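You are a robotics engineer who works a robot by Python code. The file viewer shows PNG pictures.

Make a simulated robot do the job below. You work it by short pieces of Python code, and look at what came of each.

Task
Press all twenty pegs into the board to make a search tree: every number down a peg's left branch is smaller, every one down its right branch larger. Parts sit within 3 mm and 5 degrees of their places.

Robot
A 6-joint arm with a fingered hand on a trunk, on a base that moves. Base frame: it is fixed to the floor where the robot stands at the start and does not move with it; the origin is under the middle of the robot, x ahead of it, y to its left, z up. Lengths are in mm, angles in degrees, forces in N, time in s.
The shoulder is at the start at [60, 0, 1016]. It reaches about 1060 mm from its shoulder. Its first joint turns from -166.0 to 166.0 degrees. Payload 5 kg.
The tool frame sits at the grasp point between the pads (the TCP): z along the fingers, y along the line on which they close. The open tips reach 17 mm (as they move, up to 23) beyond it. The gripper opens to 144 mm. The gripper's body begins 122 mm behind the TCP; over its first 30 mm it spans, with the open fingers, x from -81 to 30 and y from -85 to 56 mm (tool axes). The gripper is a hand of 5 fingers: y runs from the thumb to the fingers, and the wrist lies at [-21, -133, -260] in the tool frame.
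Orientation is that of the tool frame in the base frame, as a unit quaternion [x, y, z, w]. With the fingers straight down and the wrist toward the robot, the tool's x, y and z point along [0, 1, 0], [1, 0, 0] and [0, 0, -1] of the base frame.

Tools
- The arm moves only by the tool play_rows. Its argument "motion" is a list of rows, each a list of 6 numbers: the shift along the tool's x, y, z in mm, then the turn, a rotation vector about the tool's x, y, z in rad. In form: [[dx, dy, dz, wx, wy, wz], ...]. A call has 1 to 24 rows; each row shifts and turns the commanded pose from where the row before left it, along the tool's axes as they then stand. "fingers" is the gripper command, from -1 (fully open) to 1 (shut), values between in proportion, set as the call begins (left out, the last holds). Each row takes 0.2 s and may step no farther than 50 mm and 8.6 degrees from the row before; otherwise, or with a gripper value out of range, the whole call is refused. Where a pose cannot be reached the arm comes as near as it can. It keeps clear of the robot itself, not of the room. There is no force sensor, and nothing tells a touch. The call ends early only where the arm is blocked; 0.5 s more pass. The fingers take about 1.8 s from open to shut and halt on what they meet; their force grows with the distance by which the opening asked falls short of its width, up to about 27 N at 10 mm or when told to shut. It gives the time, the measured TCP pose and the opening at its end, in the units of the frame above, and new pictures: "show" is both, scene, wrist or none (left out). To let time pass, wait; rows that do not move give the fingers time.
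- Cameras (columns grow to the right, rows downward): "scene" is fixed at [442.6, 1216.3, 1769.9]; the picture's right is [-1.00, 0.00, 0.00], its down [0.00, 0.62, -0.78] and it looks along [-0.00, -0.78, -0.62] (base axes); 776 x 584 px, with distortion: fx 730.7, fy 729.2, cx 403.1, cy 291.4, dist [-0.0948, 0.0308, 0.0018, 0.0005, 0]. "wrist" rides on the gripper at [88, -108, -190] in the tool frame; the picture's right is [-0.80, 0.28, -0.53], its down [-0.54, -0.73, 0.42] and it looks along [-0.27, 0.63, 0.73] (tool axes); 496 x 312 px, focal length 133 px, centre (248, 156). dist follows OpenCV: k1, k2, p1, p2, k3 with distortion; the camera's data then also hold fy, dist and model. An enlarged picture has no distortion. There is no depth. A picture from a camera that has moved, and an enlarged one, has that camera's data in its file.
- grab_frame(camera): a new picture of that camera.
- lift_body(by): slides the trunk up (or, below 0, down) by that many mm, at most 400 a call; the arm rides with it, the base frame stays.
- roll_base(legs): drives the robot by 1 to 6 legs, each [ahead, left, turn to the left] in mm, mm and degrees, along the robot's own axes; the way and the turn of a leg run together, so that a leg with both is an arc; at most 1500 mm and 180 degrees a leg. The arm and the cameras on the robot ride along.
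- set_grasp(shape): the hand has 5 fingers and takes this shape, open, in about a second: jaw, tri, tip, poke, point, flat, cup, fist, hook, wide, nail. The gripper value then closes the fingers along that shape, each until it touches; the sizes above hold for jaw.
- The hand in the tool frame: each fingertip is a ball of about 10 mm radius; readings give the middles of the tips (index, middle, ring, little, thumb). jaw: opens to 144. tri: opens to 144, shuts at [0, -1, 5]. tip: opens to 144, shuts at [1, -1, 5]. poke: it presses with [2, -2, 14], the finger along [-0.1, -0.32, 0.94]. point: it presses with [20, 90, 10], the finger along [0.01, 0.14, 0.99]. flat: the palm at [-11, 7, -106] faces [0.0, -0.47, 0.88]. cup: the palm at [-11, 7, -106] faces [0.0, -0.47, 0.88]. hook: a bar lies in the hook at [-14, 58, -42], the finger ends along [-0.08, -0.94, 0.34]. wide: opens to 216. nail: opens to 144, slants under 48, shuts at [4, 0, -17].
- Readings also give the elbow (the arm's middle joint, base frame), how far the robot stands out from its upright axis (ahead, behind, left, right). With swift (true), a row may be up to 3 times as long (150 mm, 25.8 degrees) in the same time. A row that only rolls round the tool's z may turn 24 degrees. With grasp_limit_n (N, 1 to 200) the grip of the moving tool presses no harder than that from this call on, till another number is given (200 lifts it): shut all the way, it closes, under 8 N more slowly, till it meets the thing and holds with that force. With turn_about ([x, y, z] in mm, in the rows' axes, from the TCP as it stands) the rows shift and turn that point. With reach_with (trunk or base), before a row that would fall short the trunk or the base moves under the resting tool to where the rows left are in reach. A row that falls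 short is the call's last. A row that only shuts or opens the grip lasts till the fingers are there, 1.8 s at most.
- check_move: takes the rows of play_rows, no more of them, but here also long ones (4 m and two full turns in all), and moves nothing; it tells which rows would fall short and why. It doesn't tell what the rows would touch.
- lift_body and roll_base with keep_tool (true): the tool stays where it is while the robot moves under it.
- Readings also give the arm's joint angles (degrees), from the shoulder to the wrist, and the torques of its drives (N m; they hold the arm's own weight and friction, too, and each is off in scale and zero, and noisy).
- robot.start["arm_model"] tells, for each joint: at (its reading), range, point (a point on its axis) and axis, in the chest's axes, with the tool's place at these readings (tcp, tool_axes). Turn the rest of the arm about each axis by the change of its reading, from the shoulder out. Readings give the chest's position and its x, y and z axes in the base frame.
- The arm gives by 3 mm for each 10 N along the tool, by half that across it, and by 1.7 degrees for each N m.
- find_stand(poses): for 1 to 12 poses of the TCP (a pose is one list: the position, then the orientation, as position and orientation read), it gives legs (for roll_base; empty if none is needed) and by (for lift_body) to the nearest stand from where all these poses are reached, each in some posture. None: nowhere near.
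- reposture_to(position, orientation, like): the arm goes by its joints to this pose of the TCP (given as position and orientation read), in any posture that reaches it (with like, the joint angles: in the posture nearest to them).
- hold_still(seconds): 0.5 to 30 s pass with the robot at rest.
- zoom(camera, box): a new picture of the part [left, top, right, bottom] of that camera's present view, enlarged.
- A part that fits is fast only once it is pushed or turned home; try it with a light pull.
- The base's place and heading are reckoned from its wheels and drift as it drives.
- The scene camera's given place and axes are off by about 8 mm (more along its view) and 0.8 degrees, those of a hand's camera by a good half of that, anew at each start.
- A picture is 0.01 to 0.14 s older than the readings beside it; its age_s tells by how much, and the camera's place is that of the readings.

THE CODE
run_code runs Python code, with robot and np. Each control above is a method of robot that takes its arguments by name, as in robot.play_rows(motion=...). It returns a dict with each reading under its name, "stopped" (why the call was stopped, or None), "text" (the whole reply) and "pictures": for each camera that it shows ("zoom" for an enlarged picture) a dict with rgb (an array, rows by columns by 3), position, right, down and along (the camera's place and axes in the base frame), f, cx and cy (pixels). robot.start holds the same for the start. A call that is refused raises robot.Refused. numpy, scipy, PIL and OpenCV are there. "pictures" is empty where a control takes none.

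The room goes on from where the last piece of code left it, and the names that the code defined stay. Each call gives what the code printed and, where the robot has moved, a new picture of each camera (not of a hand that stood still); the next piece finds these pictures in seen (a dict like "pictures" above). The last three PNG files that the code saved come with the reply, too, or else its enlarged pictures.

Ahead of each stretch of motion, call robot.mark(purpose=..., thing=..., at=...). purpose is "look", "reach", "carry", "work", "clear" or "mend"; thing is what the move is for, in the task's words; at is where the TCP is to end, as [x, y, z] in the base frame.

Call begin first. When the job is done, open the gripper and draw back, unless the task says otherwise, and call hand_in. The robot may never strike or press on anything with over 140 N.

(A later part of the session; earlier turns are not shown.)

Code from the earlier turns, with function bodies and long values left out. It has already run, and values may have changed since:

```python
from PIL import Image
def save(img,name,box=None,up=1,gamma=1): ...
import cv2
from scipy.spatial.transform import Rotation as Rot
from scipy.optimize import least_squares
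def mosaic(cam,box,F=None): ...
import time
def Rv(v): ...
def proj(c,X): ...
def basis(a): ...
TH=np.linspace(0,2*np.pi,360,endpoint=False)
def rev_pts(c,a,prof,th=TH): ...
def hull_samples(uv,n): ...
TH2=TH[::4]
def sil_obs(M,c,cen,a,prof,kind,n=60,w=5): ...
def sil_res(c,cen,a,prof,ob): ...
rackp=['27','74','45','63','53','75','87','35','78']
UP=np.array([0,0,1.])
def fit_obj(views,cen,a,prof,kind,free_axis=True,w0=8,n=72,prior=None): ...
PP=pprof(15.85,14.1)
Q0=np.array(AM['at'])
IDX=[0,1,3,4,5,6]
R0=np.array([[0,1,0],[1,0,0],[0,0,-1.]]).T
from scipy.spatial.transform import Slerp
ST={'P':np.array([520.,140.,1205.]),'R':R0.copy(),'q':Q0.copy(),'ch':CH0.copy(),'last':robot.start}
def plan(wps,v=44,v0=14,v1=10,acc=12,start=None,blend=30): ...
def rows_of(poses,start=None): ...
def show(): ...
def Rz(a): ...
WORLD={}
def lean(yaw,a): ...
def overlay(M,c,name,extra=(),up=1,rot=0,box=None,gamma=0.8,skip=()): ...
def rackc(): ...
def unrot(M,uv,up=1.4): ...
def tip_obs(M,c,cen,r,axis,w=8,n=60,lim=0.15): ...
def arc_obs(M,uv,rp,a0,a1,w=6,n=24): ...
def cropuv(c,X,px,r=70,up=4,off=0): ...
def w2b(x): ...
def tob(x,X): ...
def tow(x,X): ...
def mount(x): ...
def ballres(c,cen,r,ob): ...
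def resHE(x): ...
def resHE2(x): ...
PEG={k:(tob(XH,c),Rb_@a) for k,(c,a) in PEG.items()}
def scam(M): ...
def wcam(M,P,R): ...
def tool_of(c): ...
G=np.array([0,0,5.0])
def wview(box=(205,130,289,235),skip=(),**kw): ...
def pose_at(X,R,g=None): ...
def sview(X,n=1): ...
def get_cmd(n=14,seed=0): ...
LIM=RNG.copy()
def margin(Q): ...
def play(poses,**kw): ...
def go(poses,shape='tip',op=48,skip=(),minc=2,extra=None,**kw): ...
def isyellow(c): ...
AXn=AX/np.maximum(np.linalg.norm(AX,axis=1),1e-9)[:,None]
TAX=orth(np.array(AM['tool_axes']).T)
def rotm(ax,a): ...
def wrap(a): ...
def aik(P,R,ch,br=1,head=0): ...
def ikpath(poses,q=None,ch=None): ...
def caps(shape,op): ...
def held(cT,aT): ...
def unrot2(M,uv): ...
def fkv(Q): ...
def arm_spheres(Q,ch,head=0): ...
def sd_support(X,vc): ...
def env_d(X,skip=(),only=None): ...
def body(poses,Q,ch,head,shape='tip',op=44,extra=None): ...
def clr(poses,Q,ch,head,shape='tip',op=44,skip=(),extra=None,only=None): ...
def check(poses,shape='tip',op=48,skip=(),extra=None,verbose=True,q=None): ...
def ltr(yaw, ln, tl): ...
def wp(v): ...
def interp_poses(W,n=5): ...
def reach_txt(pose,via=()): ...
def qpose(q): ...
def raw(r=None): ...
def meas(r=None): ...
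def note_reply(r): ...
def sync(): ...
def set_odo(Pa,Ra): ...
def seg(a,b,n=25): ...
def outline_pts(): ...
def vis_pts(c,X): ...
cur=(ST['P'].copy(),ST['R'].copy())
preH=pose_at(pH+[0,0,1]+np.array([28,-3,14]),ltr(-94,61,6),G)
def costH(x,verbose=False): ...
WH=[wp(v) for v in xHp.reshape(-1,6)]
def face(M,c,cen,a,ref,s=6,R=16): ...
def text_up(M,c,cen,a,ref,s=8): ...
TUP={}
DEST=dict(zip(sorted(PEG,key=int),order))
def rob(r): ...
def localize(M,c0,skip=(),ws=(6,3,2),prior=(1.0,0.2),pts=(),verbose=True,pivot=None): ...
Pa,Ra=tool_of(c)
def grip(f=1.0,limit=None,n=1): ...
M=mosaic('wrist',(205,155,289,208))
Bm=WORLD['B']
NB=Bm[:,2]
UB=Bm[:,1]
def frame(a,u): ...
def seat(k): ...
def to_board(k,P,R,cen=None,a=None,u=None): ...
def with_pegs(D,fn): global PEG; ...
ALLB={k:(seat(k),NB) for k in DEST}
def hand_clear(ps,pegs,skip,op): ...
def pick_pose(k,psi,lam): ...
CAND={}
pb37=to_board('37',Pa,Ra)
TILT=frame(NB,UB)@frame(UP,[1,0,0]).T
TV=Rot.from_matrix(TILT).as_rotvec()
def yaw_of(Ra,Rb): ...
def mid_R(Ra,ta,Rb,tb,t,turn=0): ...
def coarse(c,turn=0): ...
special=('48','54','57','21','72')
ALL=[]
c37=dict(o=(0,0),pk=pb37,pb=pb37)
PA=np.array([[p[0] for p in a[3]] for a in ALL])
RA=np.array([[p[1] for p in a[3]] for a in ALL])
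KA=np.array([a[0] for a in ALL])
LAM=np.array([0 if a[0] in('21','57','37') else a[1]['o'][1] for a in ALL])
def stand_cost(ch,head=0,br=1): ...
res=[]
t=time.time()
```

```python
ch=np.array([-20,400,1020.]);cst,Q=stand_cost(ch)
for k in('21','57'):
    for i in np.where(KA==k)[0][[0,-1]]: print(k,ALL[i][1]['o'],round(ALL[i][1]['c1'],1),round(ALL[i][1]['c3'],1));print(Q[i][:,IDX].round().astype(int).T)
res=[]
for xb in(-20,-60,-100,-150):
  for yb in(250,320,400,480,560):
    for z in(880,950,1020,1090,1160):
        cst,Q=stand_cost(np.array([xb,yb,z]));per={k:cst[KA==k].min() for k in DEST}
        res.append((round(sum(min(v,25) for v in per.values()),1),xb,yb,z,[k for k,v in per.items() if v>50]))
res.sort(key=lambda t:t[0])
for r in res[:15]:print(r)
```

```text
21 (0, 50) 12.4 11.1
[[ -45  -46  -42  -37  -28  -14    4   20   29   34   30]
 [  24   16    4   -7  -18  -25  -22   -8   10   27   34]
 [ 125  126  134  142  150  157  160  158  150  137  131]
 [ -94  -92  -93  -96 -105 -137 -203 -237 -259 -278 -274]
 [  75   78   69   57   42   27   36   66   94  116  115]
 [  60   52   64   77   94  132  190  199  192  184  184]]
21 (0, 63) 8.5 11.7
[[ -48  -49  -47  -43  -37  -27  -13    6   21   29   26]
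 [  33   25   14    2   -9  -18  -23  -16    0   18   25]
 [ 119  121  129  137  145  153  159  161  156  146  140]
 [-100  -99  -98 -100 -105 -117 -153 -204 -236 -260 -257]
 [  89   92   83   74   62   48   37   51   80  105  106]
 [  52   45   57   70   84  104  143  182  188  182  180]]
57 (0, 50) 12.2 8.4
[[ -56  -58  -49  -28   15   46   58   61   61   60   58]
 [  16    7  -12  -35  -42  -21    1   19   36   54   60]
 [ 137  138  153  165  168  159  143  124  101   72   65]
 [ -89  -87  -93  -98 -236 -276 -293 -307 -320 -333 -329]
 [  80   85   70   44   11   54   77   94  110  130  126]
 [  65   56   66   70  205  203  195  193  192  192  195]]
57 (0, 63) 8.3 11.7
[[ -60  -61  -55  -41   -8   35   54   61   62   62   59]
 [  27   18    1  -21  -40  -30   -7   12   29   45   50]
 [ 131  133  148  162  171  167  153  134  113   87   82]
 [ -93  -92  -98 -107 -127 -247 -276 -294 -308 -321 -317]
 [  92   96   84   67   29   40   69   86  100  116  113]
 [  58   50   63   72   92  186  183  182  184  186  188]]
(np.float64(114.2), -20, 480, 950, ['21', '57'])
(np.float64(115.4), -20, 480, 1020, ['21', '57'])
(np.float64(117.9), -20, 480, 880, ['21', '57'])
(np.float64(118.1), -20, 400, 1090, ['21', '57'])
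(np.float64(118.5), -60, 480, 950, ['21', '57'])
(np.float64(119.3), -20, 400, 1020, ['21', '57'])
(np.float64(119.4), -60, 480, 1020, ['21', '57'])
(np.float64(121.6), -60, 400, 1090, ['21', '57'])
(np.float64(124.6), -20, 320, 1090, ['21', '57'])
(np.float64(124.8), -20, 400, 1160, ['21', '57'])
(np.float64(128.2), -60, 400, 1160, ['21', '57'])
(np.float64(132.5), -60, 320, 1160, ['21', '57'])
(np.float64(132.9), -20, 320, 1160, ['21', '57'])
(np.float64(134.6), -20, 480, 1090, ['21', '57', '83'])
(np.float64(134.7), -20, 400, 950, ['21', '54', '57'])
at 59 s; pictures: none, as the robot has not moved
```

```python
def pick_pose(k,psi,lam):
    cen,a=PEG[k]
    if k in('21','57'):
        R=Rv(np.radians(psi)*a)@lean(np.degrees(np.arctan2(a[1],a[0]))-90,lam);return pose_at(cen-6.0*a,R,G)
    R=Rot.align_vectors([a],[UP])[0].as_matrix()@lean(psi,lam);dep=3.2 if k in rackp else (4.0 if k=='92' else 5.5)
    return pose_at(cen-dep*a,R,G)
for k in('21','57'):
    opts=[(p,l) for p in(-8,0,8) for l in(50,58,66,72,78,82)];pk=[pick_pose(k,*o) for o in opts];pb=[to_board(k,*p) for p in pk]
    c1,n1=hand_clear(pk,{j:v for j,v in PEG.items() if j!='37'},('p'+k,),42);c2_,n2=hand_clear(pb,ALLB,('p'+k,'s'+DEST[k]),38)
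    CAND[k]=[dict(o=o,pk=pk[i],pb=pb[i],c1=c1[i],c2=c2_[i],n1=n1[i],n2=n2[i]) for i,o in enumerate(opts)]
    print(k,[(c['o'],round(c['c1'],1),round(c['c2'],1),c['n2']) for c in CAND[k]])
def coarse(c,turn=0):
    (P1,R1),(P2,R2)=c['pk'],c['pb'];a=P1+[0,0,50];b=P2+45*NB;bow=np.array([0,0,30])+(np.array([70,0,30]) if c.get('bow') else 0)
    return [(P1,R1)]+[(a+(b-a)*t+bow*np.sin(np.pi*t),mid_R(R1,0,R2,1,t,turn)) for t in np.linspace(0,1,9)]+[(P2,R2)]
ALL=[]
for k,L in CAND.items():
    c3,n3=hand_clear([c['pb'] for c in L],{},('s'+DEST[k],),38)
    for c,v in zip(L,c3):
        c['c3']=v;c['bow']=k in('21','57')
        if c['c1']>3 and (v if k in special else c['c2'])>3:
            y=yaw_of(c['pk'][1],TILT.T@c['pb'][1])
            for turn in ([0] if abs(y)<140 else [0,-int(np.sign(y))]): ALL.append((k,c,turn,coarse(c,turn)))
ALL.append(('37',c37,0,[(pb37[0]+NB*s,pb37[1]) for s in np.linspace(60,0,11)]))
PA=np.array([[p[0] for p in a[3]] for a in ALL]);RA=np.array([[p[1] for p in a[3]] for a in ALL]);KA=np.array([a[0] for a in ALL])
LAM=np.array([0 if a[0] in('21','57','37') else a[1]['o'][1] for a in ALL])
ZS=[600,680,760,840,920,1000,1080,1160];res=[];TAB={}
for xb in(-20,-70,-120,-180,-240):
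  for yb in(100,200,300,400,480,560):
    T=np.array([[np.minimum(c_[KA==k].min(),25) for k in DEST] for c_ in [stand_cost(np.array([xb,yb,z]))[0] for z in ZS]]);TAB[xb,yb]=T
    i=T.sum(1).argmin();b2=min((np.minimum(T[i],T[j]).sum(),ZS[i],ZS[j]) for i in range(8) for j in range(i))
    res.append((round(b2[0],1),b2[1:],xb,yb,round(T.sum(1).min(),1),ZS[i],[k for k,v in zip(DEST,T.min(0)) if v>=25]))
res.sort(key=lambda t:t[0])
for r in res[:15]:print(r)
for k in('21','57','37'):
    j=list(DEST).index(k);print(k,[(xy,[z for z,v in zip(ZS,T[:,j]) if v<25]) for xy,T in TAB.items() if T[:,j].min()<25])
```

```text
21 [((-8, 50), np.float64(11.6), np.float64(-3.5), 'p32'), ((-8, 58), np.float64(8.1), np.float64(7.6), 'p24'), ((-8, 66), np.float64(4.4), np.float64(8.8), 'p24'), ((-8, 72), np.float64(1.4), np.float64(9.6), 'p24'), ((-8, 78), np.float64(-1.5), np.float64(10.5), 'p24'), ((-8, 82), np.float64(-3.5), np.float64(11.0), 'p24'), ((0, 50), np.float64(12.4), np.float64(-3.2), 'p32'), ((0, 58), np.float64(10.1), np.float64(8.7), 'p32'), ((0, 66), np.float64(7.6), np.float64(10.9), 'p24'), ((0, 72), np.float64(5.7), np.float64(12.0), 'board'), ((0, 78), np.float64(3.7), np.float64(12.0), 'board'), ((0, 82), np.float64(1.4), np.float64(11.9), 'board'), ((8, 50), np.float64(6.2), np.float64(-2.3), 'p32'), ((8, 58), np.float64(3.9), np.float64(9.5), 'p32'), ((8, 66), np.float64(1.4), np.float64(12.1), 'board'), ((8, 72), np.float64(-0.4), np.float64(12.0), 'board'), ((8, 78), np.float64(-2.7), np.float64(12.0), 'board'), ((8, 82), np.float64(-5.2), np.float64(11.9), 'board')]
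57 [((-8, 50), np.float64(11.3), np.float64(-0.6), 'p72'), ((-8, 58), np.float64(7.9), np.float64(4.6), 'p54'), ((-8, 66), np.float64(4.1), np.float64(4.6), 'p54'), ((-8, 72), np.float64(1.2), np.float64(4.6), 'p54'), ((-8, 78), np.float64(-1.8), np.float64(4.5), 'p54'), ((-8, 82), np.float64(-3.8), np.float64(4.5), 'p54'), ((0, 50), np.float64(12.2), np.float64(-5.9), 'p72'), ((0, 58), np.float64(9.8), np.float64(3.1), 'p54'), ((0, 66), np.float64(7.3), np.float64(3.8), 'p54'), ((0, 72), np.float64(5.4), np.float64(4.3), 'p54'), ((0, 78), np.float64(3.5), np.float64(4.6), 'p54'), ((0, 82), np.float64(0.8), np.float64(4.9), 'p54'), ((8, 50), np.float64(6.0), np.float64(-6.0), 'p72'), ((8, 58), np.float64(3.7), np.float64(3.2), 'p54'), ((8, 66), np.float64(1.2), np.float64(4.4), 'p54'), ((8, 72), np.float64(-0.7), np.float64(5.3), 'p54'), ((8, 78), np.float64(-3.0), np.float64(6.1), 'p54'), ((8, 82), np.float64(-5.9), np.float64(6.7), 'p54')]
(np.float64(87.6), (1160, 600), -70, 300, np.float64(150.8), 1160, [])
(np.float64(92.0), (1000, 600), -120, 400, np.float64(149.4), 840, [])
(np.float64(92.4), (760, 680), -120, 300, np.float64(118.0), 760, [])
(np.float64(95.1), (1000, 600), -20, 480, np.float64(115.9), 1000, ['57'])
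(np.float64(98.9), (1000, 600), -70, 480, np.float64(121.2), 1000, ['57'])
(np.float64(100.0), (1080, 600), -70, 400, np.float64(129.9), 1160, ['57'])
(np.float64(107.1), (920, 680), -120, 200, np.float64(134.5), 680, ['48'])
(np.float64(116.4), (1080, 920), -20, 400, np.float64(119.5), 1080, ['21', '57'])
(np.float64(121.4), (1000, 680), -180, 300, np.float64(155.0), 760, ['42'])
(np.float64(122.2), (1080, 920), -20, 560, np.float64(145.8), 1080, ['57', '72'])
(np.float64(126.4), (1160, 1080), -20, 300, np.float64(137.1), 1160, ['21', '57'])
(np.float64(126.4), (840, 680), -180, 100, np.float64(152.3), 840, ['21', '42'])
(np.float64(127.5), (760, 680), -180, 200, np.float64(148.2), 760, ['21', '42'])
(np.float64(128.4), (840, 680), -120, 100, np.float64(155.8), 840, ['21', '42'])
(np.float64(129.0), (1000, 600), -120, 480, np.float64(183.5), 1000, ['57', '72'])
21 [((-20, 480), [600, 680]), ((-20, 560), [600, 680, 760, 840, 920]), ((-70, 200), [680]), ((-70, 300), [600, 680, 760, 840]), ((-70, 400), [600, 680, 760, 840, 920]), ((-70, 480), [600, 680, 760, 840, 920]), ((-70, 560), [600, 680, 760, 840, 920]), ((-120, 200), [680]), ((-120, 300), [600, 680, 760, 840]), ((-120, 400), [600, 680, 760, 840, 920]), ((-120, 480), [600, 680, 760, 840, 920]), ((-120, 560), [600, 680, 760, 840, 920, 1000]), ((-180, 300), [600, 680, 760, 840]), ((-180, 400), [600, 680, 760, 840, 920]), ((-180, 480), [600, 680, 760, 840, 920]), ((-180, 560), [600, 680, 760, 840, 920, 1000]), ((-240, 300), [760, 840]), ((-240, 400), [600, 680, 760, 840, 920]), ((-240, 480), [600, 680, 760, 840, 920]), ((-240, 560), [600, 680, 760, 840, 920, 1000])]
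57 [((-70, 100), [920]), ((-70, 300), [600]), ((-120, 100), [680, 760, 840, 920]), ((-120, 200), [600, 680, 760, 840, 920]), ((-120, 300), [600, 680, 760, 840, 920]), ((-120, 400), [600, 760, 840, 920]), ((-180, 100), [760, 840, 920]), ((-180, 200), [600, 680, 760, 840, 920]), ((-180, 300), [600, 680, 760, 840, 920, 1000]), ((-180, 400), [600, 680, 760, 840, 920]), ((-240, 100), [760, 840, 920]), ((-240, 200), [680, 760, 840, 920]), ((-240, 300), [600, 680, 760, 840, 920]), ((-240, 400), [680, 760])]
37 [((-20, 100), [600, 680, 760, 840, 920, 1000, 1080, 1160]), ((-20, 200), [600, 680, 760, 840, 920, 1000, 1080, 1160]), ((-20, 300), [600, 680, 760, 840, 920, 1000, 1080, 1160]), ((-20, 400), [600, 680, 760, 840, 920, 1000, 1080, 1160]), ((-20, 480), [920, 1000, 1080, 1160]), ((-20, 560), [1080, 1160]), ((-70, 100), [600, 680, 760, 840, 920, 1000, 1080, 1160]), ((-70, 200), [600, 680, 760, 840, 920, 1000, 1080, 1160]), ((-70, 300), [600, 680, 760, 840, 920, 1000, 1080, 1160]), ((-70, 400), [600, 680, 760, 840, 920, 1000, 1080, 1160]), ((-70, 480), [760, 840, 920, 1000, 1080, 1160]), ((-120, 100), [600, 680, 760, 840, 920, 1000, 1080, 1160]), ((-120, 200), [600, 680, 760, 840, 920, 1000, 1080, 1160]), ((-120, 300), [600, 680, 760, 840, 920, 1000, 1080, 1160]), ((-120, 400), [680, 760, 840, 920, 1000, 1080, 1160]), ((-120, 480), [840, 920, 1000, 1080, 1160]), ((-180, 100), [600, 680, 760, 840, 920, 1000, 1080, 1160]), ((-180, 200), [600, 680, 760, 840, 920, 1000, 1080, 1160]), ((-180, 300), [680, 760, 840, 920, 1000, 1080, 1160]), ((-180, 400), [840, 920, 1000, 1080, 1160]), ((-240, 100), [680, 760, 840, 920, 1000, 1080, 1160]), ((-240, 200), [680, 760, 840, 920, 1000, 1080, 1160]), ((-240, 300), [840, 920, 1000, 1080, 1160])]
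at 59 s; pictures: none, as the robot has not moved
```

```python
res=[]
for xb in(-90,-110,-130,-150):
  for yb in(260,290,320,350,380):
    for z in(700,736,770,800):
        cst,Q=stand_cost(np.array([xb,yb,z]));per={k:cst[KA==k].min() for k in DEST}
        res.append((round(sum(min(v,25) for v in per.values()),1),xb,yb,z,[k for k,v in per.items() if v>50]))
res.sort(key=lambda t:t[0])
for r in res[:12]:print(r)
ch=np.array(res[0][1:4],float);cst,Q=stand_cost(ch)
for k in DEST:
    ii=np.where(KA==k)[0];i=ii[cst[ii].argmin()];c=ALL[i][1]
    print(k,DEST[k],c['o'],'cost',round(cst[i],1),'n',(cst[ii]<50).sum(),'rho',round(yaw_of(R0,TILT.T@c['pb'][1])),'clr',[round(c.get(n,0),1) for n in('c1','c2','c3')],Q[i][0,IDX].round(),Q[i][-1,IDX].round(),round(Q[i][:,5].min()))
```

```text
(np.float64(105.7), -150, 260, 700, [])
(np.float64(112.5), -90, 290, 700, ['48'])
(np.float64(113.1), -110, 260, 700, ['48'])
(np.float64(114.6), -110, 290, 700, ['48'])
(np.float64(115.0), -130, 260, 700, ['48'])
(np.float64(115.2), -130, 260, 770, ['54'])
(np.float64(116.5), -130, 290, 736, ['54'])
(np.float64(116.5), -150, 290, 700, ['92'])
(np.float64(117.2), -150, 260, 770, ['54'])
(np.float64(118.0), -150, 320, 700, ['92'])
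(np.float64(118.8), -150, 290, 736, ['54'])
(np.float64(126.6), -130, 320, 700, ['72', '92'])
21 LLL (8, 50) cost 8.2 n 3 rho -1 clr [np.float64(6.2), np.float64(-2.3), np.float64(12.3)] [-44.  34.  55. -91. 113. -17.] [   9.    6.  106.  107.   60. -121.] 19
24 LL (-20, 0) cost 5.7 n 4 rho -118 clr [np.float64(4.1), np.float64(12.3), np.float64(12.3)] [ 45.  -4.  95.   0.  65. -49.] [-22.  30.  39. -78. 110. 111.] 61
27 LLRL (-80, 0) cost 4.2 n 25 rho -91 clr [np.float64(12.4), np.float64(14.6), np.float64(14.6)] [ 24.  19.  66. -57.  88.  33.] [-26.   3.  96. -86.  78. 134.] 78
32 LLR (-70, 0) cost 3.9 n 31 rho -142 clr [np.float64(9.5), np.float64(11.5), np.float64(12.3)] [ 19.  19.  67. -54.  84.  31.] [-16.  21.  54. -61. 106. 131.] 84
35 L (70, 0) cost 2.1 n 39 rho 61 clr [np.float64(4.4), np.float64(14.6), np.float64(14.6)] [  14.    4.   86.    4.  105. -118.] [  13.   17.   59.   46.   61. -126.] 61
37 LR (0, 0) cost 0.1 n 1 rho 132 clr [0, 0, 0] [ 31.  23.  70.  47. 116.  97.] [ 29.  31.  63.  49. 112.  98.] 112
42 LRRL (50, 0) cost 7.1 n 2 rho 53 clr [np.float64(9.1), np.float64(3.3), np.float64(10.6)] [-13.  33.  47.  -1.  83. -63.] [  26.    1.  104.   72.   64. -161.] 57
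45 LRR (-110, 0) cost 3.0 n 41 rho -128 clr [np.float64(6.6), np.float64(14.6), np.float64(14.6)] [ 18.  15.  72. -75. 115.  52.] [ -2.  12.  69. -55.  86. 121.] 86
48 LRRR (-90, 0) cost 6.1 n 1 rho -65 clr [np.float64(8.6), np.float64(-4.6), np.float64(5.1)] [-13.  32.  49. -87. 134.  46.] [  2.  -8. 115. -99.  35. 140.] 35
53 0 (-50, 0) cost 2.3 n 31 rho -76 clr [np.float64(12.4), np.float64(14.6), np.float64(14.6)] [ 12.  -9. 100. -45.  72.  24.] [  2.  27.  38. -60.  67.  79.] 67
54 RLL (-90, -15) cost 7.4 n 1 rho -93 clr [np.float64(6.0), np.float64(9.7), np.float64(12.5)] [ -5.  16.  74. -68.  98.  73.] [  5.  -1. 102. -86.  39. 154.] 39
57 RLLR (8, 50) cost 7.5 n 10 rho 34 clr [np.float64(6.0), np.float64(-6.0), np.float64(8.4)] [-51.  19.  77. -91. 115.  -8.] [  40.   43.   46.   41.  117. -125.] 47
63 RL (-110, 0) cost 2.3 n 43 rho -114 clr [np.float64(4.4), np.float64(14.6), np.float64(14.6)] [ 11.  12.  76. -78. 120.  55.] [  9.  19.  55. -52.  79. 101.] 79
72 RLR (80, 30) cost 14.5 n 1 rho -86 clr [np.float64(8.1), np.float64(10.5), np.float64(12.2)] [  33.   24.   64.   14.  101. -156.] [ 11.  25.  48. -60.  89.  57.] 28
74 RLRR (-90, 0) cost 3.1 n 40 rho -94 clr [np.float64(12.4), np.float64(13.2), np.float64(14.6)] [ 11.  16.  71. -69. 104.  47.] [ 18.   1.  99. -55.  36. 114.] 36
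75 R (30, 0) cost 2.1 n 34 rho 36 clr [np.float64(12.4), np.float64(14.6), np.float64(14.6)] [ 27.  -4.  94.   8.  84. -87.] [  38.   38.   34.   56.   73. -117.] 73
78 RR (60, 0) cost 2.2 n 39 rho 36 clr [np.float64(11.5), np.float64(12.4), np.float64(14.6)] [  6.  -2.  92.   8.  90. -97.] [  45.   40.   39.   59.   80. -129.] 80
83 RRRL (10, 0) cost 7.1 n 13 rho -169 clr [np.float64(8.5), np.float64(12.3), np.float64(12.3)] [ 56.  13.  76.   7.  91. -96.] [ 33.  36.  34. -31. 111. 104.] 51
87 RRR (40, 0) cost 2.7 n 39 rho 17 clr [np.float64(12.4), np.float64(7.5), np.float64(14.6)] [ 20.  -4.  95.   8.  86. -91.] [  48.   29.   67.   75.   70. -130.] 70
92 RRRR (0, 30) cost 14.3 n 1 rho -37 clr [np.float64(12.0), np.float64(6.4), np.float64(13.7)] [ 38.  25.  60. -11.  64. -66.] [ 30.  10.  93. -98.  15. 101.] 12
at 59 s; pictures: none, as the robot has not moved
```

```python
HOLD={'k':'37','c':(PEG['37'][0]-Pa)@Ra,'a':UP@Ra,'u':TUP['37']@Ra};PEG.pop('37');print(HOLD)
ex=held(HOLD['c'],HOLD['a'])
pl=plan([(ST['P']+[5,0,6],ST['R'])+(6,),preH+(20,),WH[2]+(40,),WH[1]+(40,),WH[0]+(60,),cur],v=38,v0=6,v1=12,acc=7)
robot.mark(purpose='carry',thing='peg 37',at=cur[0].tolist())
go(pl,op=28,extra=ex,minc=2);show()
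M=mosaic('wrist',(205,155,289,208));save(np.rot90(M['rgb']).copy(),'b.png',up=2,gamma=0.8)
c=wcam(M,np.zeros(3),np.eye(3));r=fit_obj([(M,c)],HOLD['c'],HOLD['a'],PP,'peg',n=100);print(r[0],r[1],r[3],r[4])
```

```text
{'k': '37', 'c': array([-6.48, -0.12,  3.17]), 'a': array([-0.89, -0.09, -0.45]), 'u': array([-0.3 , -0.63,  0.72])}
19 rows dq 10.4 qmin [ 66. -14.  47. -93.  52. -92.] qmax [ 83.  45.  95.   3.  91. -16.] [(4.6, 'table', 'held', 0), (12.6, 'board', 'l2', 0), (27.0, 'suppL', 'wrist', 0), (37.4, 'sLR', 'l3', 0), (38.8, 'wall', 'wr', 6)]
t 63.5 cmd [799.6  567.04 934.71] meas-cmd [0.17 2.23 2.09] rot [-0.29 -0.2  -0.3 ] open 27.2 q [82.9, -14.4, 0.0, 95.2, 3.2, 83.3, -92.3] ch [582.3, 995.8, 736.8]
 tips [[0.9, 20.9, 4.4], [-12.2, -2.9, -84.3], [-35.6, -5.6, -92.5], [-52.0, -8.7, -100.3], [0.9, -24.5, 3.8]]
[-9.32  2.85  9.67] [-0.89 -0.07 -0.45] [2.   2.87 4.45 0.77 0.44] 0.20692099407827413
at 64 s; pictures: scene, wrist, b.png
```

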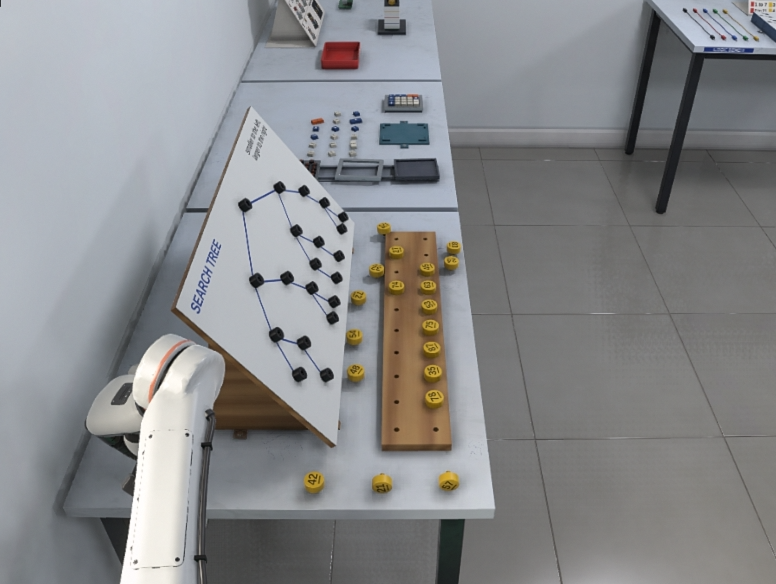

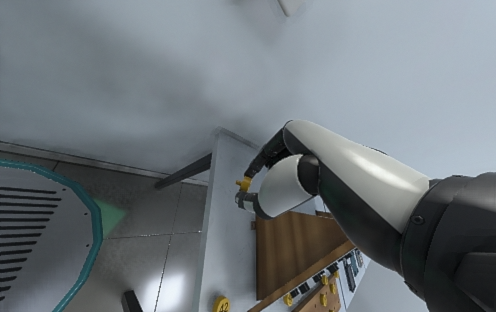

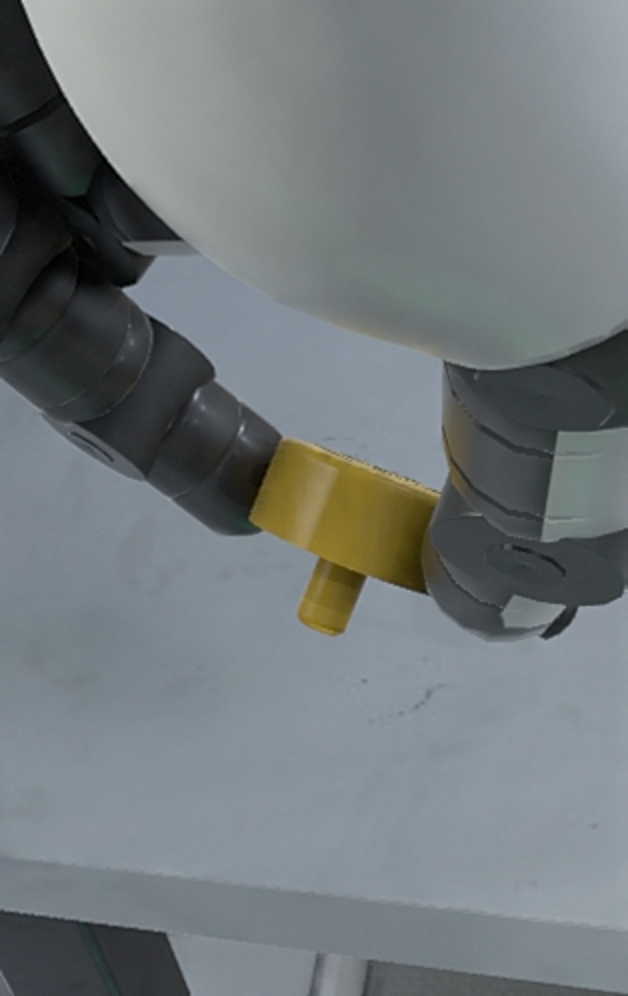

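```python
ch=ST['ch'];H=Rz(-ST['head']);l1_=H@(np.array([60,1012,0])-ch*[1,1,0]);l2_=H@np.array([-135-60,275-1012,0.]);print(l1_,l2_)
robot.mark(purpose='carry',thing='peg 37',at=[78,-165,935])
r=robot.roll_base(legs=[[float(l1_[0]),float(l1_[1]),0],[float(l2_[0]),float(l2_[1]),0]]);note_reply(r);print(r['stopped']);sync();show();print(ST['ch'],ST['head'])
```

```text
[-529.17    8.14    0.  ] [-196.65 -736.56    0.  ]
None
get_cmd n 70 rms 0.4476058634991184
t 70.4 cmd [  74.7  -165.73  934.8 ] meas-cmd [-0.96 -0.06  0.8 ] rot [-0.01 -0.14  0.08] open 27.3 q [83.0, -14.0, 0.0, 94.7, 3.1, 84.0, -92.4] ch [-143.4, 262.9, 737.0]
 tips [[0.9, 20.9, 4.4], [-12.2, -2.9, -84.3], [-35.6, -5.6, -92.5], [-52.0, -8.7, -100.3], [0.0, -24.8, 4.3]]
[-136.04  271.68  737.  ] 0.16250996663591502
at 70 s; pictures: scene, wrist
```

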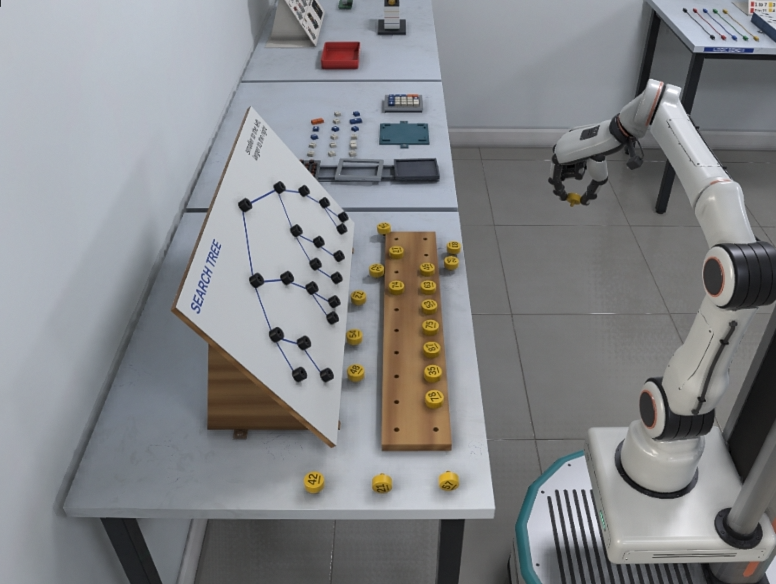

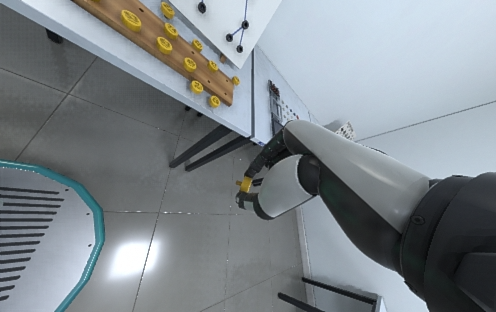

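```python
M=mosaic('wrist',(110,0,290,208));c,OB=localize(M,wcam(M,*meas()),ws=(20,12,8,4,2),prior=(12,0.8));Pa,Ra=tool_of(c);set_odo(Pa,Ra);print(ST['ch'],ST['head'],np.degrees(Rot.from_matrix(Ra@meas()[1].T).as_rotvec()))
overlay(M,c,'a.png',up=0.9)
STEM=[(3.95,-14.1),(3.95,-24.9),(2.9,-25.9)]
def fit_peg(views,cen,a,sp=2.0,sa=4.0,ws=(8,5,3,2),verbose=True):
    cen0=np.array(cen,float);a0=np.array(a,float)/np.linalg.norm(a);Bq=basis(a0);x=np.zeros(5);piv=cen0-6*a0
    def un(x):
        aa=a0+Bq[:,:2]@np.radians(x[3:5]);aa/=np.linalg.norm(aa);return piv+x[:3]+6*aa,aa
    for w in ws:
        c_,a_=un(x);obs=[(c,pr,sil_obs(M,c,c_,a_,pr,'peg',n=n,w=w)) for M,c in views for pr,n in((PP,100),(STEM,36))]
        def f(x):
            c_,a_=un(x)
            return np.concatenate([0.6*rob(sil_res(c,c_,a_,pr,ob)/(0.5 if w<4 else 1.5)) for c,pr,ob in obs if len(ob[0])]+[x[:3]/sp,x[3:]/sa])
        s=least_squares(f,x);x=s.x
    Cv=np.linalg.inv(s.jac.T@s.jac);J=np.c_[np.eye(3),-20*np.radians(Bq[:,:2])];Ct=Bq[:,:2].T@J@Cv@J.T@Bq[:,:2];sdt=float(np.sqrt(np.linalg.eigvalsh(Ct).max()))
    med=np.median(abs(s.fun[:-5])) if len(s.fun)>5 else 9;c_,a_=un(x)
    if verbose: print('peg dx',x,'sd',np.sqrt(np.diag(Cv)),'tip sd',round(sdt,2),'med',round(med,2),'n',[len(o[2][0]) for o in obs])
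    return dict(c=c_,a=a_,x=x,sdt=sdt,med=med,obs=obs,views=views)
def peg_img(F,name='b.png',extra=None,r=75,up=4):
    ims=[]
    for i,(M,c) in enumerate(F['views']):
        p=proj(c,F['c']-16*F['a']);x,y=int(round(p[0])),int(round(p[1]));im=cv2.getRectSubPix(M['rgb'],(2*r+1,2*r+1),(x,y));im=(255*(im/255.)**0.8).astype(np.uint8);im=cv2.resize(im,None,fx=up,fy=up,interpolation=cv2.INTER_CUBIC)
        L=[(hull_samples(proj(c,rev_pts(F['c'],F['a'],pr,TH2)),n)[0],(255,0,0)) for pr,n in((PP,50),(STEM,20))]
        if extra is not None: L.append((proj(c,extra),(0,255,0)))
        for pts,col in L:
            for q in pts: q=(q-[x-r,y-r]+.5)*up-.5;cv2.circle(im,(int(round(q[0])),int(round(q[1]))),1,col,-1)
        ims.append(im)
    if name: Image.fromarray(np.hstack(ims)).save(name)
    return np.hstack(ims)
Ms,csx=sview(Pa);F=fit_peg([(M,c),(Ms,csx)],Pa+Ra@HOLD['c'],Ra@HOLD['a']);peg_img(F);print((F['c']-Pa)@Ra,F['a']@Ra)
```

```text
loc [-0.56  5.21 -0.59  0.14  0.02 -0.06] sd [0.15 0.23 0.31 0.03 0.03 0.03] med 0.22 n 491 ['sRLRR', 'sRRR', 'sRRRL', 'sRRRR', 'p92', 'p27', 'p32', 'p74', 'p72', 'p83', 'p24', 'p45', 'p63', 'p53']
odo yaw -0.022912740103285947 shift [ 7.07 14.12 -0.59]
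get_cmd n 70 rms 0.4476058634991184
[-136.15  277.1   737.  ] 0.10313777146426564 [ 0.14  0.02 -0.  ]
peg dx [-1.42  0.1   0.15  1.36 -1.29] sd [0.06 0.12 0.1  0.21 0.17] tip sd 0.16 med 0.35 n [64, 26, 65, 19]
[-6.96 -1.27  3.14] [-0.89 -0.06 -0.44]
at 70 s; pictures: scene, wrist, a.png, b.png
```

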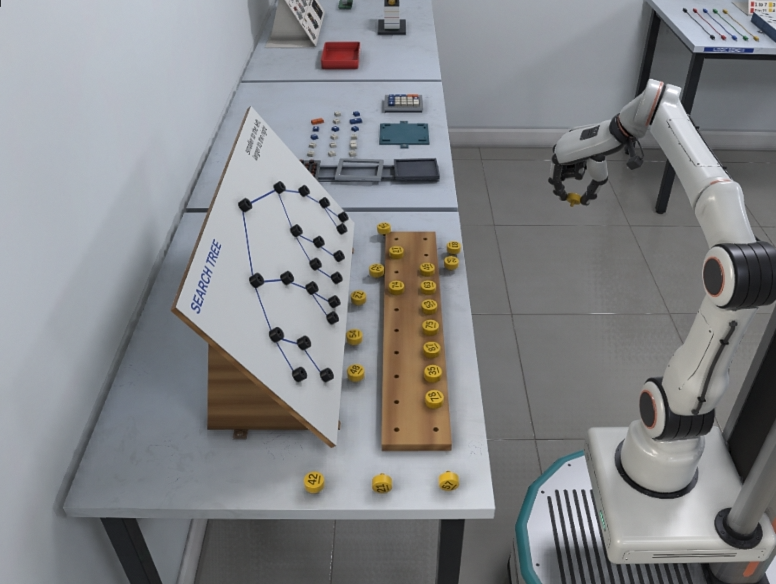

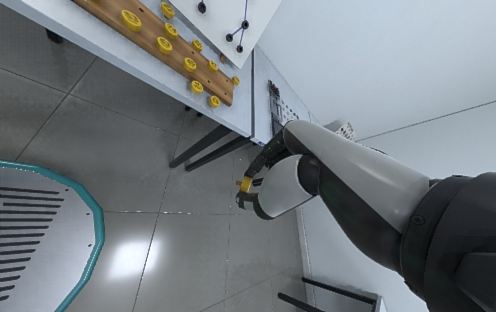

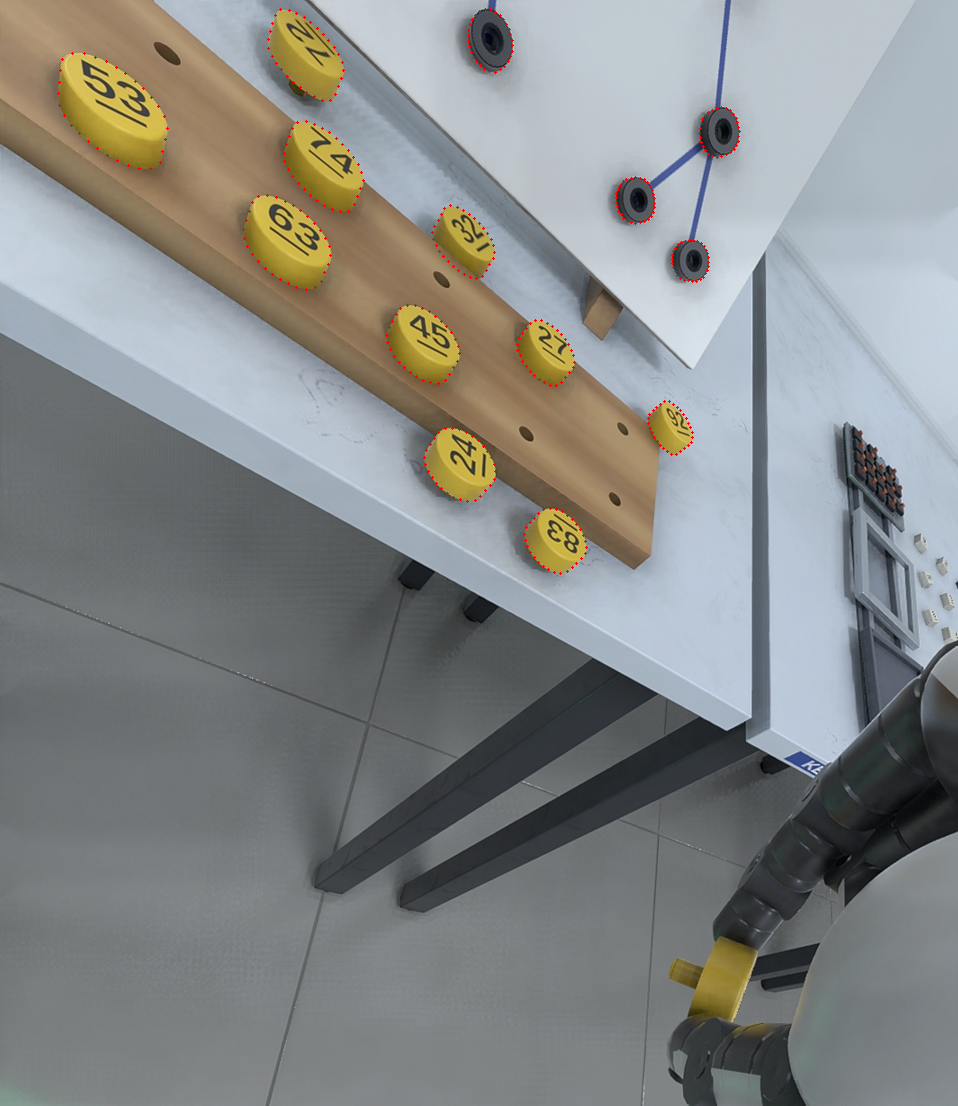

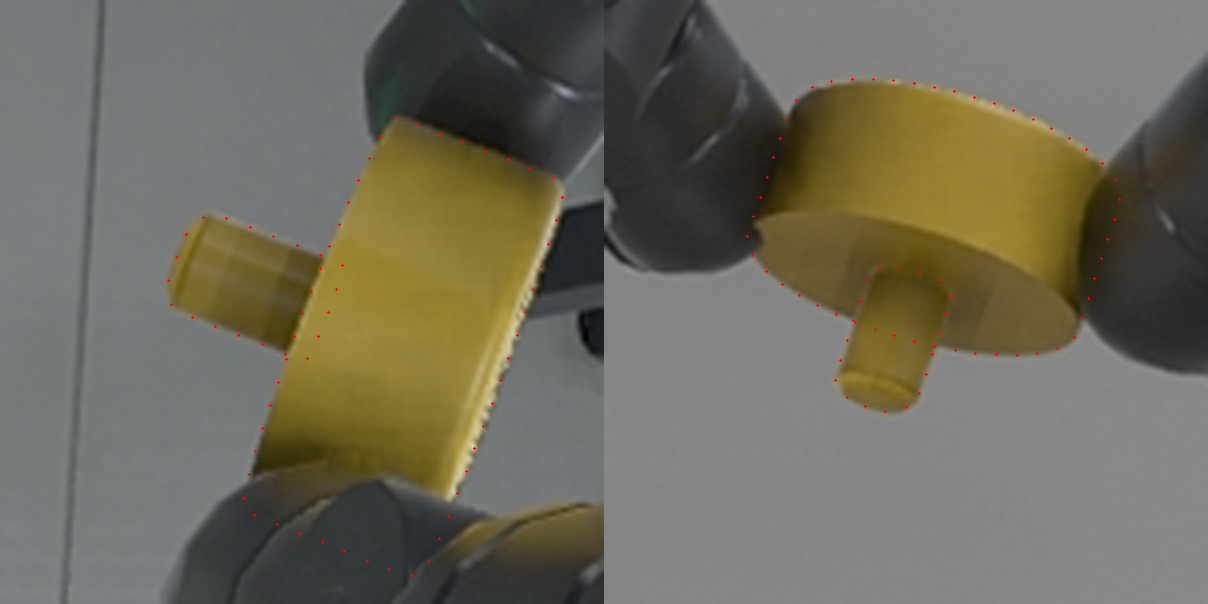

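```python
HOLD['c'],HOLD['a']=(F['c']-Pa)@Ra,F['a']@Ra
def goal(k,off,hold=None):
    h=hold or HOLD;R=frame(NB,UB)@frame(h['a'],h['u']).T;return seat(k)+off*NB-R@h['c'],R
def fkR(Q,ch,head):
    Q=np.atleast_2d(Q);R=np.tile(np.eye(3),(len(Q),1,1))
    for i in IDX: R=R@rotm(AXn[i],np.radians(Q[:,i]-Q0[i]))
    return Rz(head)@R@TAX
def bez(pts,t):
    pts=[np.tile(np.array(p,float),(len(t),1)) for p in pts]
    while len(pts)>1: pts=[a+(b-a)*t[:,None] for a,b in zip(pts[:-1],pts[1:])]
    return pts[0]
def retime(P,R,Q,v=48,v0=9,v1=8,acc=11):
    dr=np.degrees(np.linalg.norm(Rot.from_matrix(np.swapaxes(R[:-1],1,2)@R[1:]).as_rotvec(),axis=1))
    ds=np.maximum.reduce([np.linalg.norm(np.diff(P,axis=0),axis=1),dr*5.75,np.abs(np.diff(Q,axis=0)).max(1)*3.2,np.full(len(dr),1e-6)]);cum=np.r_[0,np.cumsum(ds)];n=1
    while True:
        st=np.array([min(v,v0+acc*i,v1+acc*(n-1-i)) for i in range(n)],float)
        if st.sum()>=cum[-1]:break
        n+=1
    ss=np.minimum(np.cumsum(st)*cum[-1]/st.sum(),cum[-1]);sl=Slerp(cum,Rot.from_matrix(R))
    return [(np.array([np.interp(s,cum,P[:,j]) for j in range(3)]),sl(s).as_matrix()) for s in ss],cum[-1]
def qpath(P,R,q,ch=None):
    Q=aik(P,R,ST['ch'] if ch is None else ch,1,ST['head']);return np.degrees(np.unwrap(np.radians(np.vstack([q,Q])),axis=0))[1:]
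def transit(end,d0,d1,start=None,q=None,op=42,extra=None,skip=(),s0=15,s1=15,ch=None,verbose=True,need=14,quick=False,**kw):
    # d0: leave direction, d1: direction from the end back along the approach
    P0,Ra_=start or (ST['P'],ST['R']);q=ST['q'] if q is None else q;ch=ST['ch'] if ch is None else ch;P1,Rb_=end;d0=np.array(d0,float);d1=np.array(d1,float)
    A=P0+d0*s0;Bq=P1+d1*s1;q1=aik(P1,Rb_,ch,1,ST['head'])[0];n=36;t=np.linspace(0,1,n);dist=np.linalg.norm(Bq-A);out=[]
    e=np.clip(t,0,1);sm=0.6*(3*e*e-2*e**3)+0.4*e
    ORI=[fkR(q+(q1-q)*sm[:,None],ch,ST['head'])]
    E0=Rot.from_matrix(Ra_@ORI[0][0].T).as_rotvec();E1=Rot.from_matrix(Rb_@ORI[0][-1].T).as_rotvec();ORI[0]=Rot.from_rotvec(E0*(1-sm[:,None])+E1*sm[:,None]).as_matrix()@ORI[0]
    rv=Rot.from_matrix(Ra_.T@Rb_).as_rotvec();ORI.append(Ra_@Rot.from_rotvec(rv*sm[:,None]).as_matrix())
    for oi,Ro in enumerate(ORI):
      for h in((30,70) if quick else (25,55,95)):
        for bow in([[0,0,0],[-60,0,60],[-150,0,120]] if quick else [[0,0,0],[-50,0,50],[-130,0,110],[0,0,140],[90,0,110],[-160,0,0]]):
            Pm_=bez([A,A+d0*h,(A+Bq)/2+(d0+d1)*h/2+np.array(bow),Bq+d1*h,Bq],t)
            P=np.vstack([P0+(A-P0)*np.array([0,.33,.66])[:,None],Pm_,Bq+(P1-Bq)*np.array([.33,.66,1])[:,None]]);R=np.concatenate([[Ra_]*3,Ro,[Rb_]*3]);Q=qpath(P,R,q,ch)
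            if margin(Q)<3 or Q[:,3].min()<15 or np.abs(np.diff(Q,axis=0)).max()>25: continue
            dr=np.degrees(np.linalg.norm(Rot.from_matrix(np.swapaxes(R[:-1],1,2)@R[1:]).as_rotvec(),axis=1));dp=np.linalg.norm(np.diff(P,axis=0),axis=1)
            out.append((np.maximum.reduce([dp,dr*5.75,np.abs(np.diff(Q,axis=0)).max(1)*3.2]).sum()+0.5*dp.sum()+3*max(0,12-margin(Q)),oi,h,bow,P,R,Q))
    out.sort(key=lambda o:o[0]);best=None
    for cost,oi,h,bow,P,R,Q in out:
        X,rad,N=body(list(zip(P,R)),Q,ch,ST['head'],op=op,extra=extra);D=env_d(X.reshape(-1,3),skip);dm=np.min([(v.reshape(X.shape[:2])-rad).min(1) for k,v in D.items() if k not in skip],0)
        e0=np.linalg.norm(P-P0,axis=1);e1=np.linalg.norm(P-P1,axis=1)
        req=np.minimum.reduce([np.full(len(P),need),min(dm[:4].min(),6)-1.0+0.25*np.maximum(0,e0-s0-8),min(dm[-4:].min(),6)-1.0+0.25*np.maximum(0,e1-s1-8)])
        sl=(dm-req).min()
        if best is None or sl>best[0]: best=(sl,cost,oi,h,bow,P,R,Q,dm)
        if sl>=0: break
    if best is None: 
        if verbose: print('no path')
        return None
    sl,cost,oi,h,bow,P,R,Q,dm=best;ps,L=retime(P,R,Q,**kw)
    if verbose: print('transit',len(ps),'rows slack',round(sl,1),'mode',oi,h,bow,'margin',round(margin(Q)),'q6min',round(Q[:,5].min()),'end q',Q[-1,IDX].round(),'clr',dm[::4].round())
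    return dict(ps=ps,slack=sl,cost=cost,q=Q[-1],Q=Q)
hov=goal('37',24);T=transit(hov,UP,NB,op=28,extra=held(HOLD['c'],HOLD['a']),s0=1);check(T['ps'],op=28,extra=held(HOLD['c'],HOLD['a']))
def far_check(ps):
    k=int(np.ceil(len(ps)/24));sub=[ps[i] for i in sorted(set(list(range(k-1,len(ps),k))+[len(ps)-1]))][-24:];t=robot.check_move(motion=rows_of(sub))['text']
    if 'every row is in reach' not in t: print(t[:400]);return False
    return True
print(far_check(T['ps']));check([goal('37',o) for o in(20,10,0,-2)],op=28,skip=('sLR',),q=T['q'])
```

```text
transit 31 rows slack 6.8 mode 0 25 [0, 0, 0] margin 7 q6min 84 end q [ 32.  29.  70.  45. 118.  91.] clr [231. 232. 220. 184. 151. 120.  91.  78.  65.  36.  17.]
31 rows dq 7.5 qmin [ 32. -14.  70.   3.  85. -92.] qmax [ 85.  29.  94.  45. 119.  91.] [(11.8, 'sLR', 'held', 30), (26.0, 'board', 'held', 30), (26.1, 'sRLRR', 'cam', 30), (41.0, 'sRLR', 'cam', 30), (41.4, 'sLRR', 'idip', 30)]
True
4 rows dq 1.4 qmin [ 31.  29.  67.  45. 117.  91.] qmax [ 31.  32.  70.  46. 118.  92.] [(3.1, 'sRLRR', 'cam', 3), (7.5, 'board', 'itip', 3), (20.5, 'sLRRL', 'iprox', 3), (23.1, 'sLRR', 'iprox', 3), (25.6, 'sRLR', 'cam', 3)]
at 70 s; pictures: scene, wrist
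```

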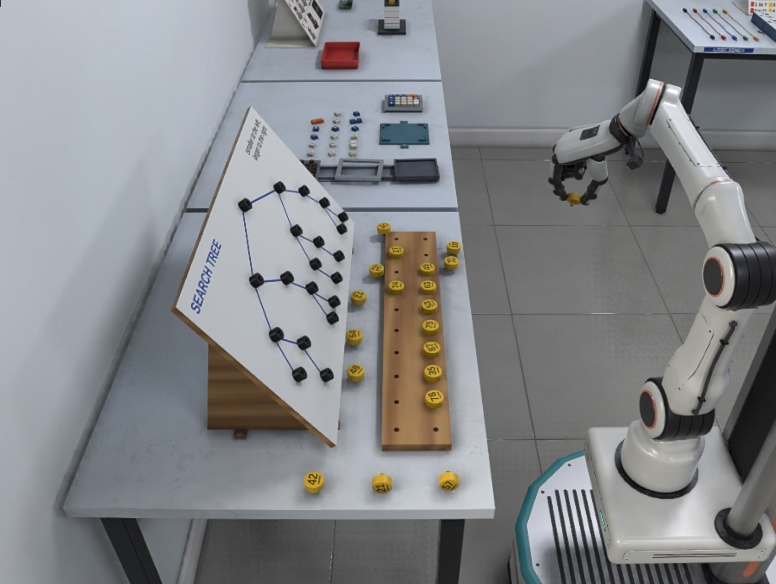

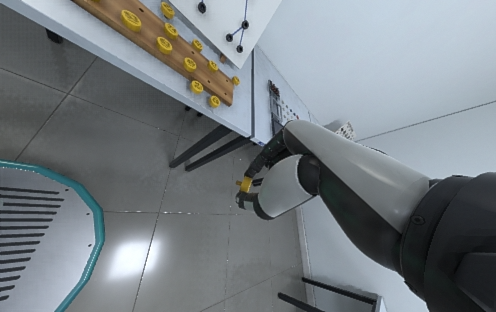

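```python
robot.mark(purpose='carry',thing='peg 37',at=hov[0].tolist())
go(T['ps'],op=28,extra=held(HOLD['c'],HOLD['a']));show()
def sockring(k,r=(4.2,5.8)): return rev_pts(WORLD['sock'][DEST[k]],NB,[(x,0) for x in r],TH[::20])
def look_board(box=(170,100,335,255),name='b.png',ov=None,sp=1.5,sa=3):
    k=HOLD['k'];M=mosaic('wrist',box);c,OB=localize(M,wcam(M,*meas()),ws=(6,3,2),prior=(1.2,0.2));Pa,Ra=tool_of(c)
    Ms,csx=sview(Pa+Ra@HOLD['c']);F=fit_peg([(M,c),(Ms,csx)],Pa+Ra@HOLD['c'],Ra@HOLD['a'],sp,sa);F.update(Pa=Pa,Ra=Ra)
    tip=(F['c']-26*F['a']-WORLD['sock'][DEST[k]])@Bm;F['tip']=tip;F['tilt']=np.degrees(F['a']@Bm[:,:2]);F['top']=(F['c']-seat(k))@Bm
    print('tip vs socket mouth',tip,'top vs seat',F['top'],'tilt',F['tilt'],'act-cmd',(Pa-ST['P'])@Bm,'in hand',(F['c']-Pa)@Ra,F['a']@Ra)
    peg_img(F,name,extra=sockring(k),r=90)
    if ov: overlay(M,c,ov)
    return F
F=look_board(ov='a.png')
u=text_up(*F['views'][1],F['c'],F['a'],UB);print('text angle',np.degrees(np.arctan2(-u@Bm[:,0],u@UB)))
```

```text
31 rows dq 7.5 qmin [ 32. -14.  70.   3.  85. -92.] qmax [ 85.  29.  94.  45. 119.  91.] [(11.8, 'sLR', 'held', 30), (26.0, 'board', 'held', 30), (26.1, 'sRLRR', 'cam', 30), (41.0, 'sRLR', 'cam', 30), (41.4, 'sLRR', 'idip', 30)]
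t 78.7 cmd [616.04 194.6  999.23] meas-cmd [ 0.97  0.5  -0.33] rot [-0.11 -0.23  0.06] open 27.3 q [31.7, 28.8, 0.0, 70.0, 45.1, 118.6, 90.8] ch [-143.1, 262.8, 736.2]
 tips [[0.9, 20.9, 4.4], [-12.2, -2.9, -84.3], [-35.6, -5.6, -92.5], [-52.0, -8.7, -100.3], [0.0, -24.8, 4.3]]
loc [-0.68 -1.76  0.91  0.03 -0.03  0.07] sd [0.09 0.16 0.04 0.02 0.04 0.03] med 0.23 n 214 ['sL', 'sLL', 'sLR', 'sLLL', 'sLLR', 'sLLRL', 'sLRR', 'sLRRL', 'sRLL']
peg dx [ 0.04  0.01 -0.05 -0.23  0.37] sd [0.03 0.1  0.06 0.2  0.17] tip sd 0.12 med 0.34 n [68, 26, 80, 15]
tip vs socket mouth [ 1.35  0.78 12.07] top vs seat [ 1.21  0.57 24.07] tilt [-0.31 -0.48] act-cmd [1.27 0.63 0.11] in hand [-6.91 -1.21  3.17] [-0.89 -0.05 -0.44]
text angle 1.9144723479835681
at 79 s; pictures: scene, wrist, b.png, a.png
```

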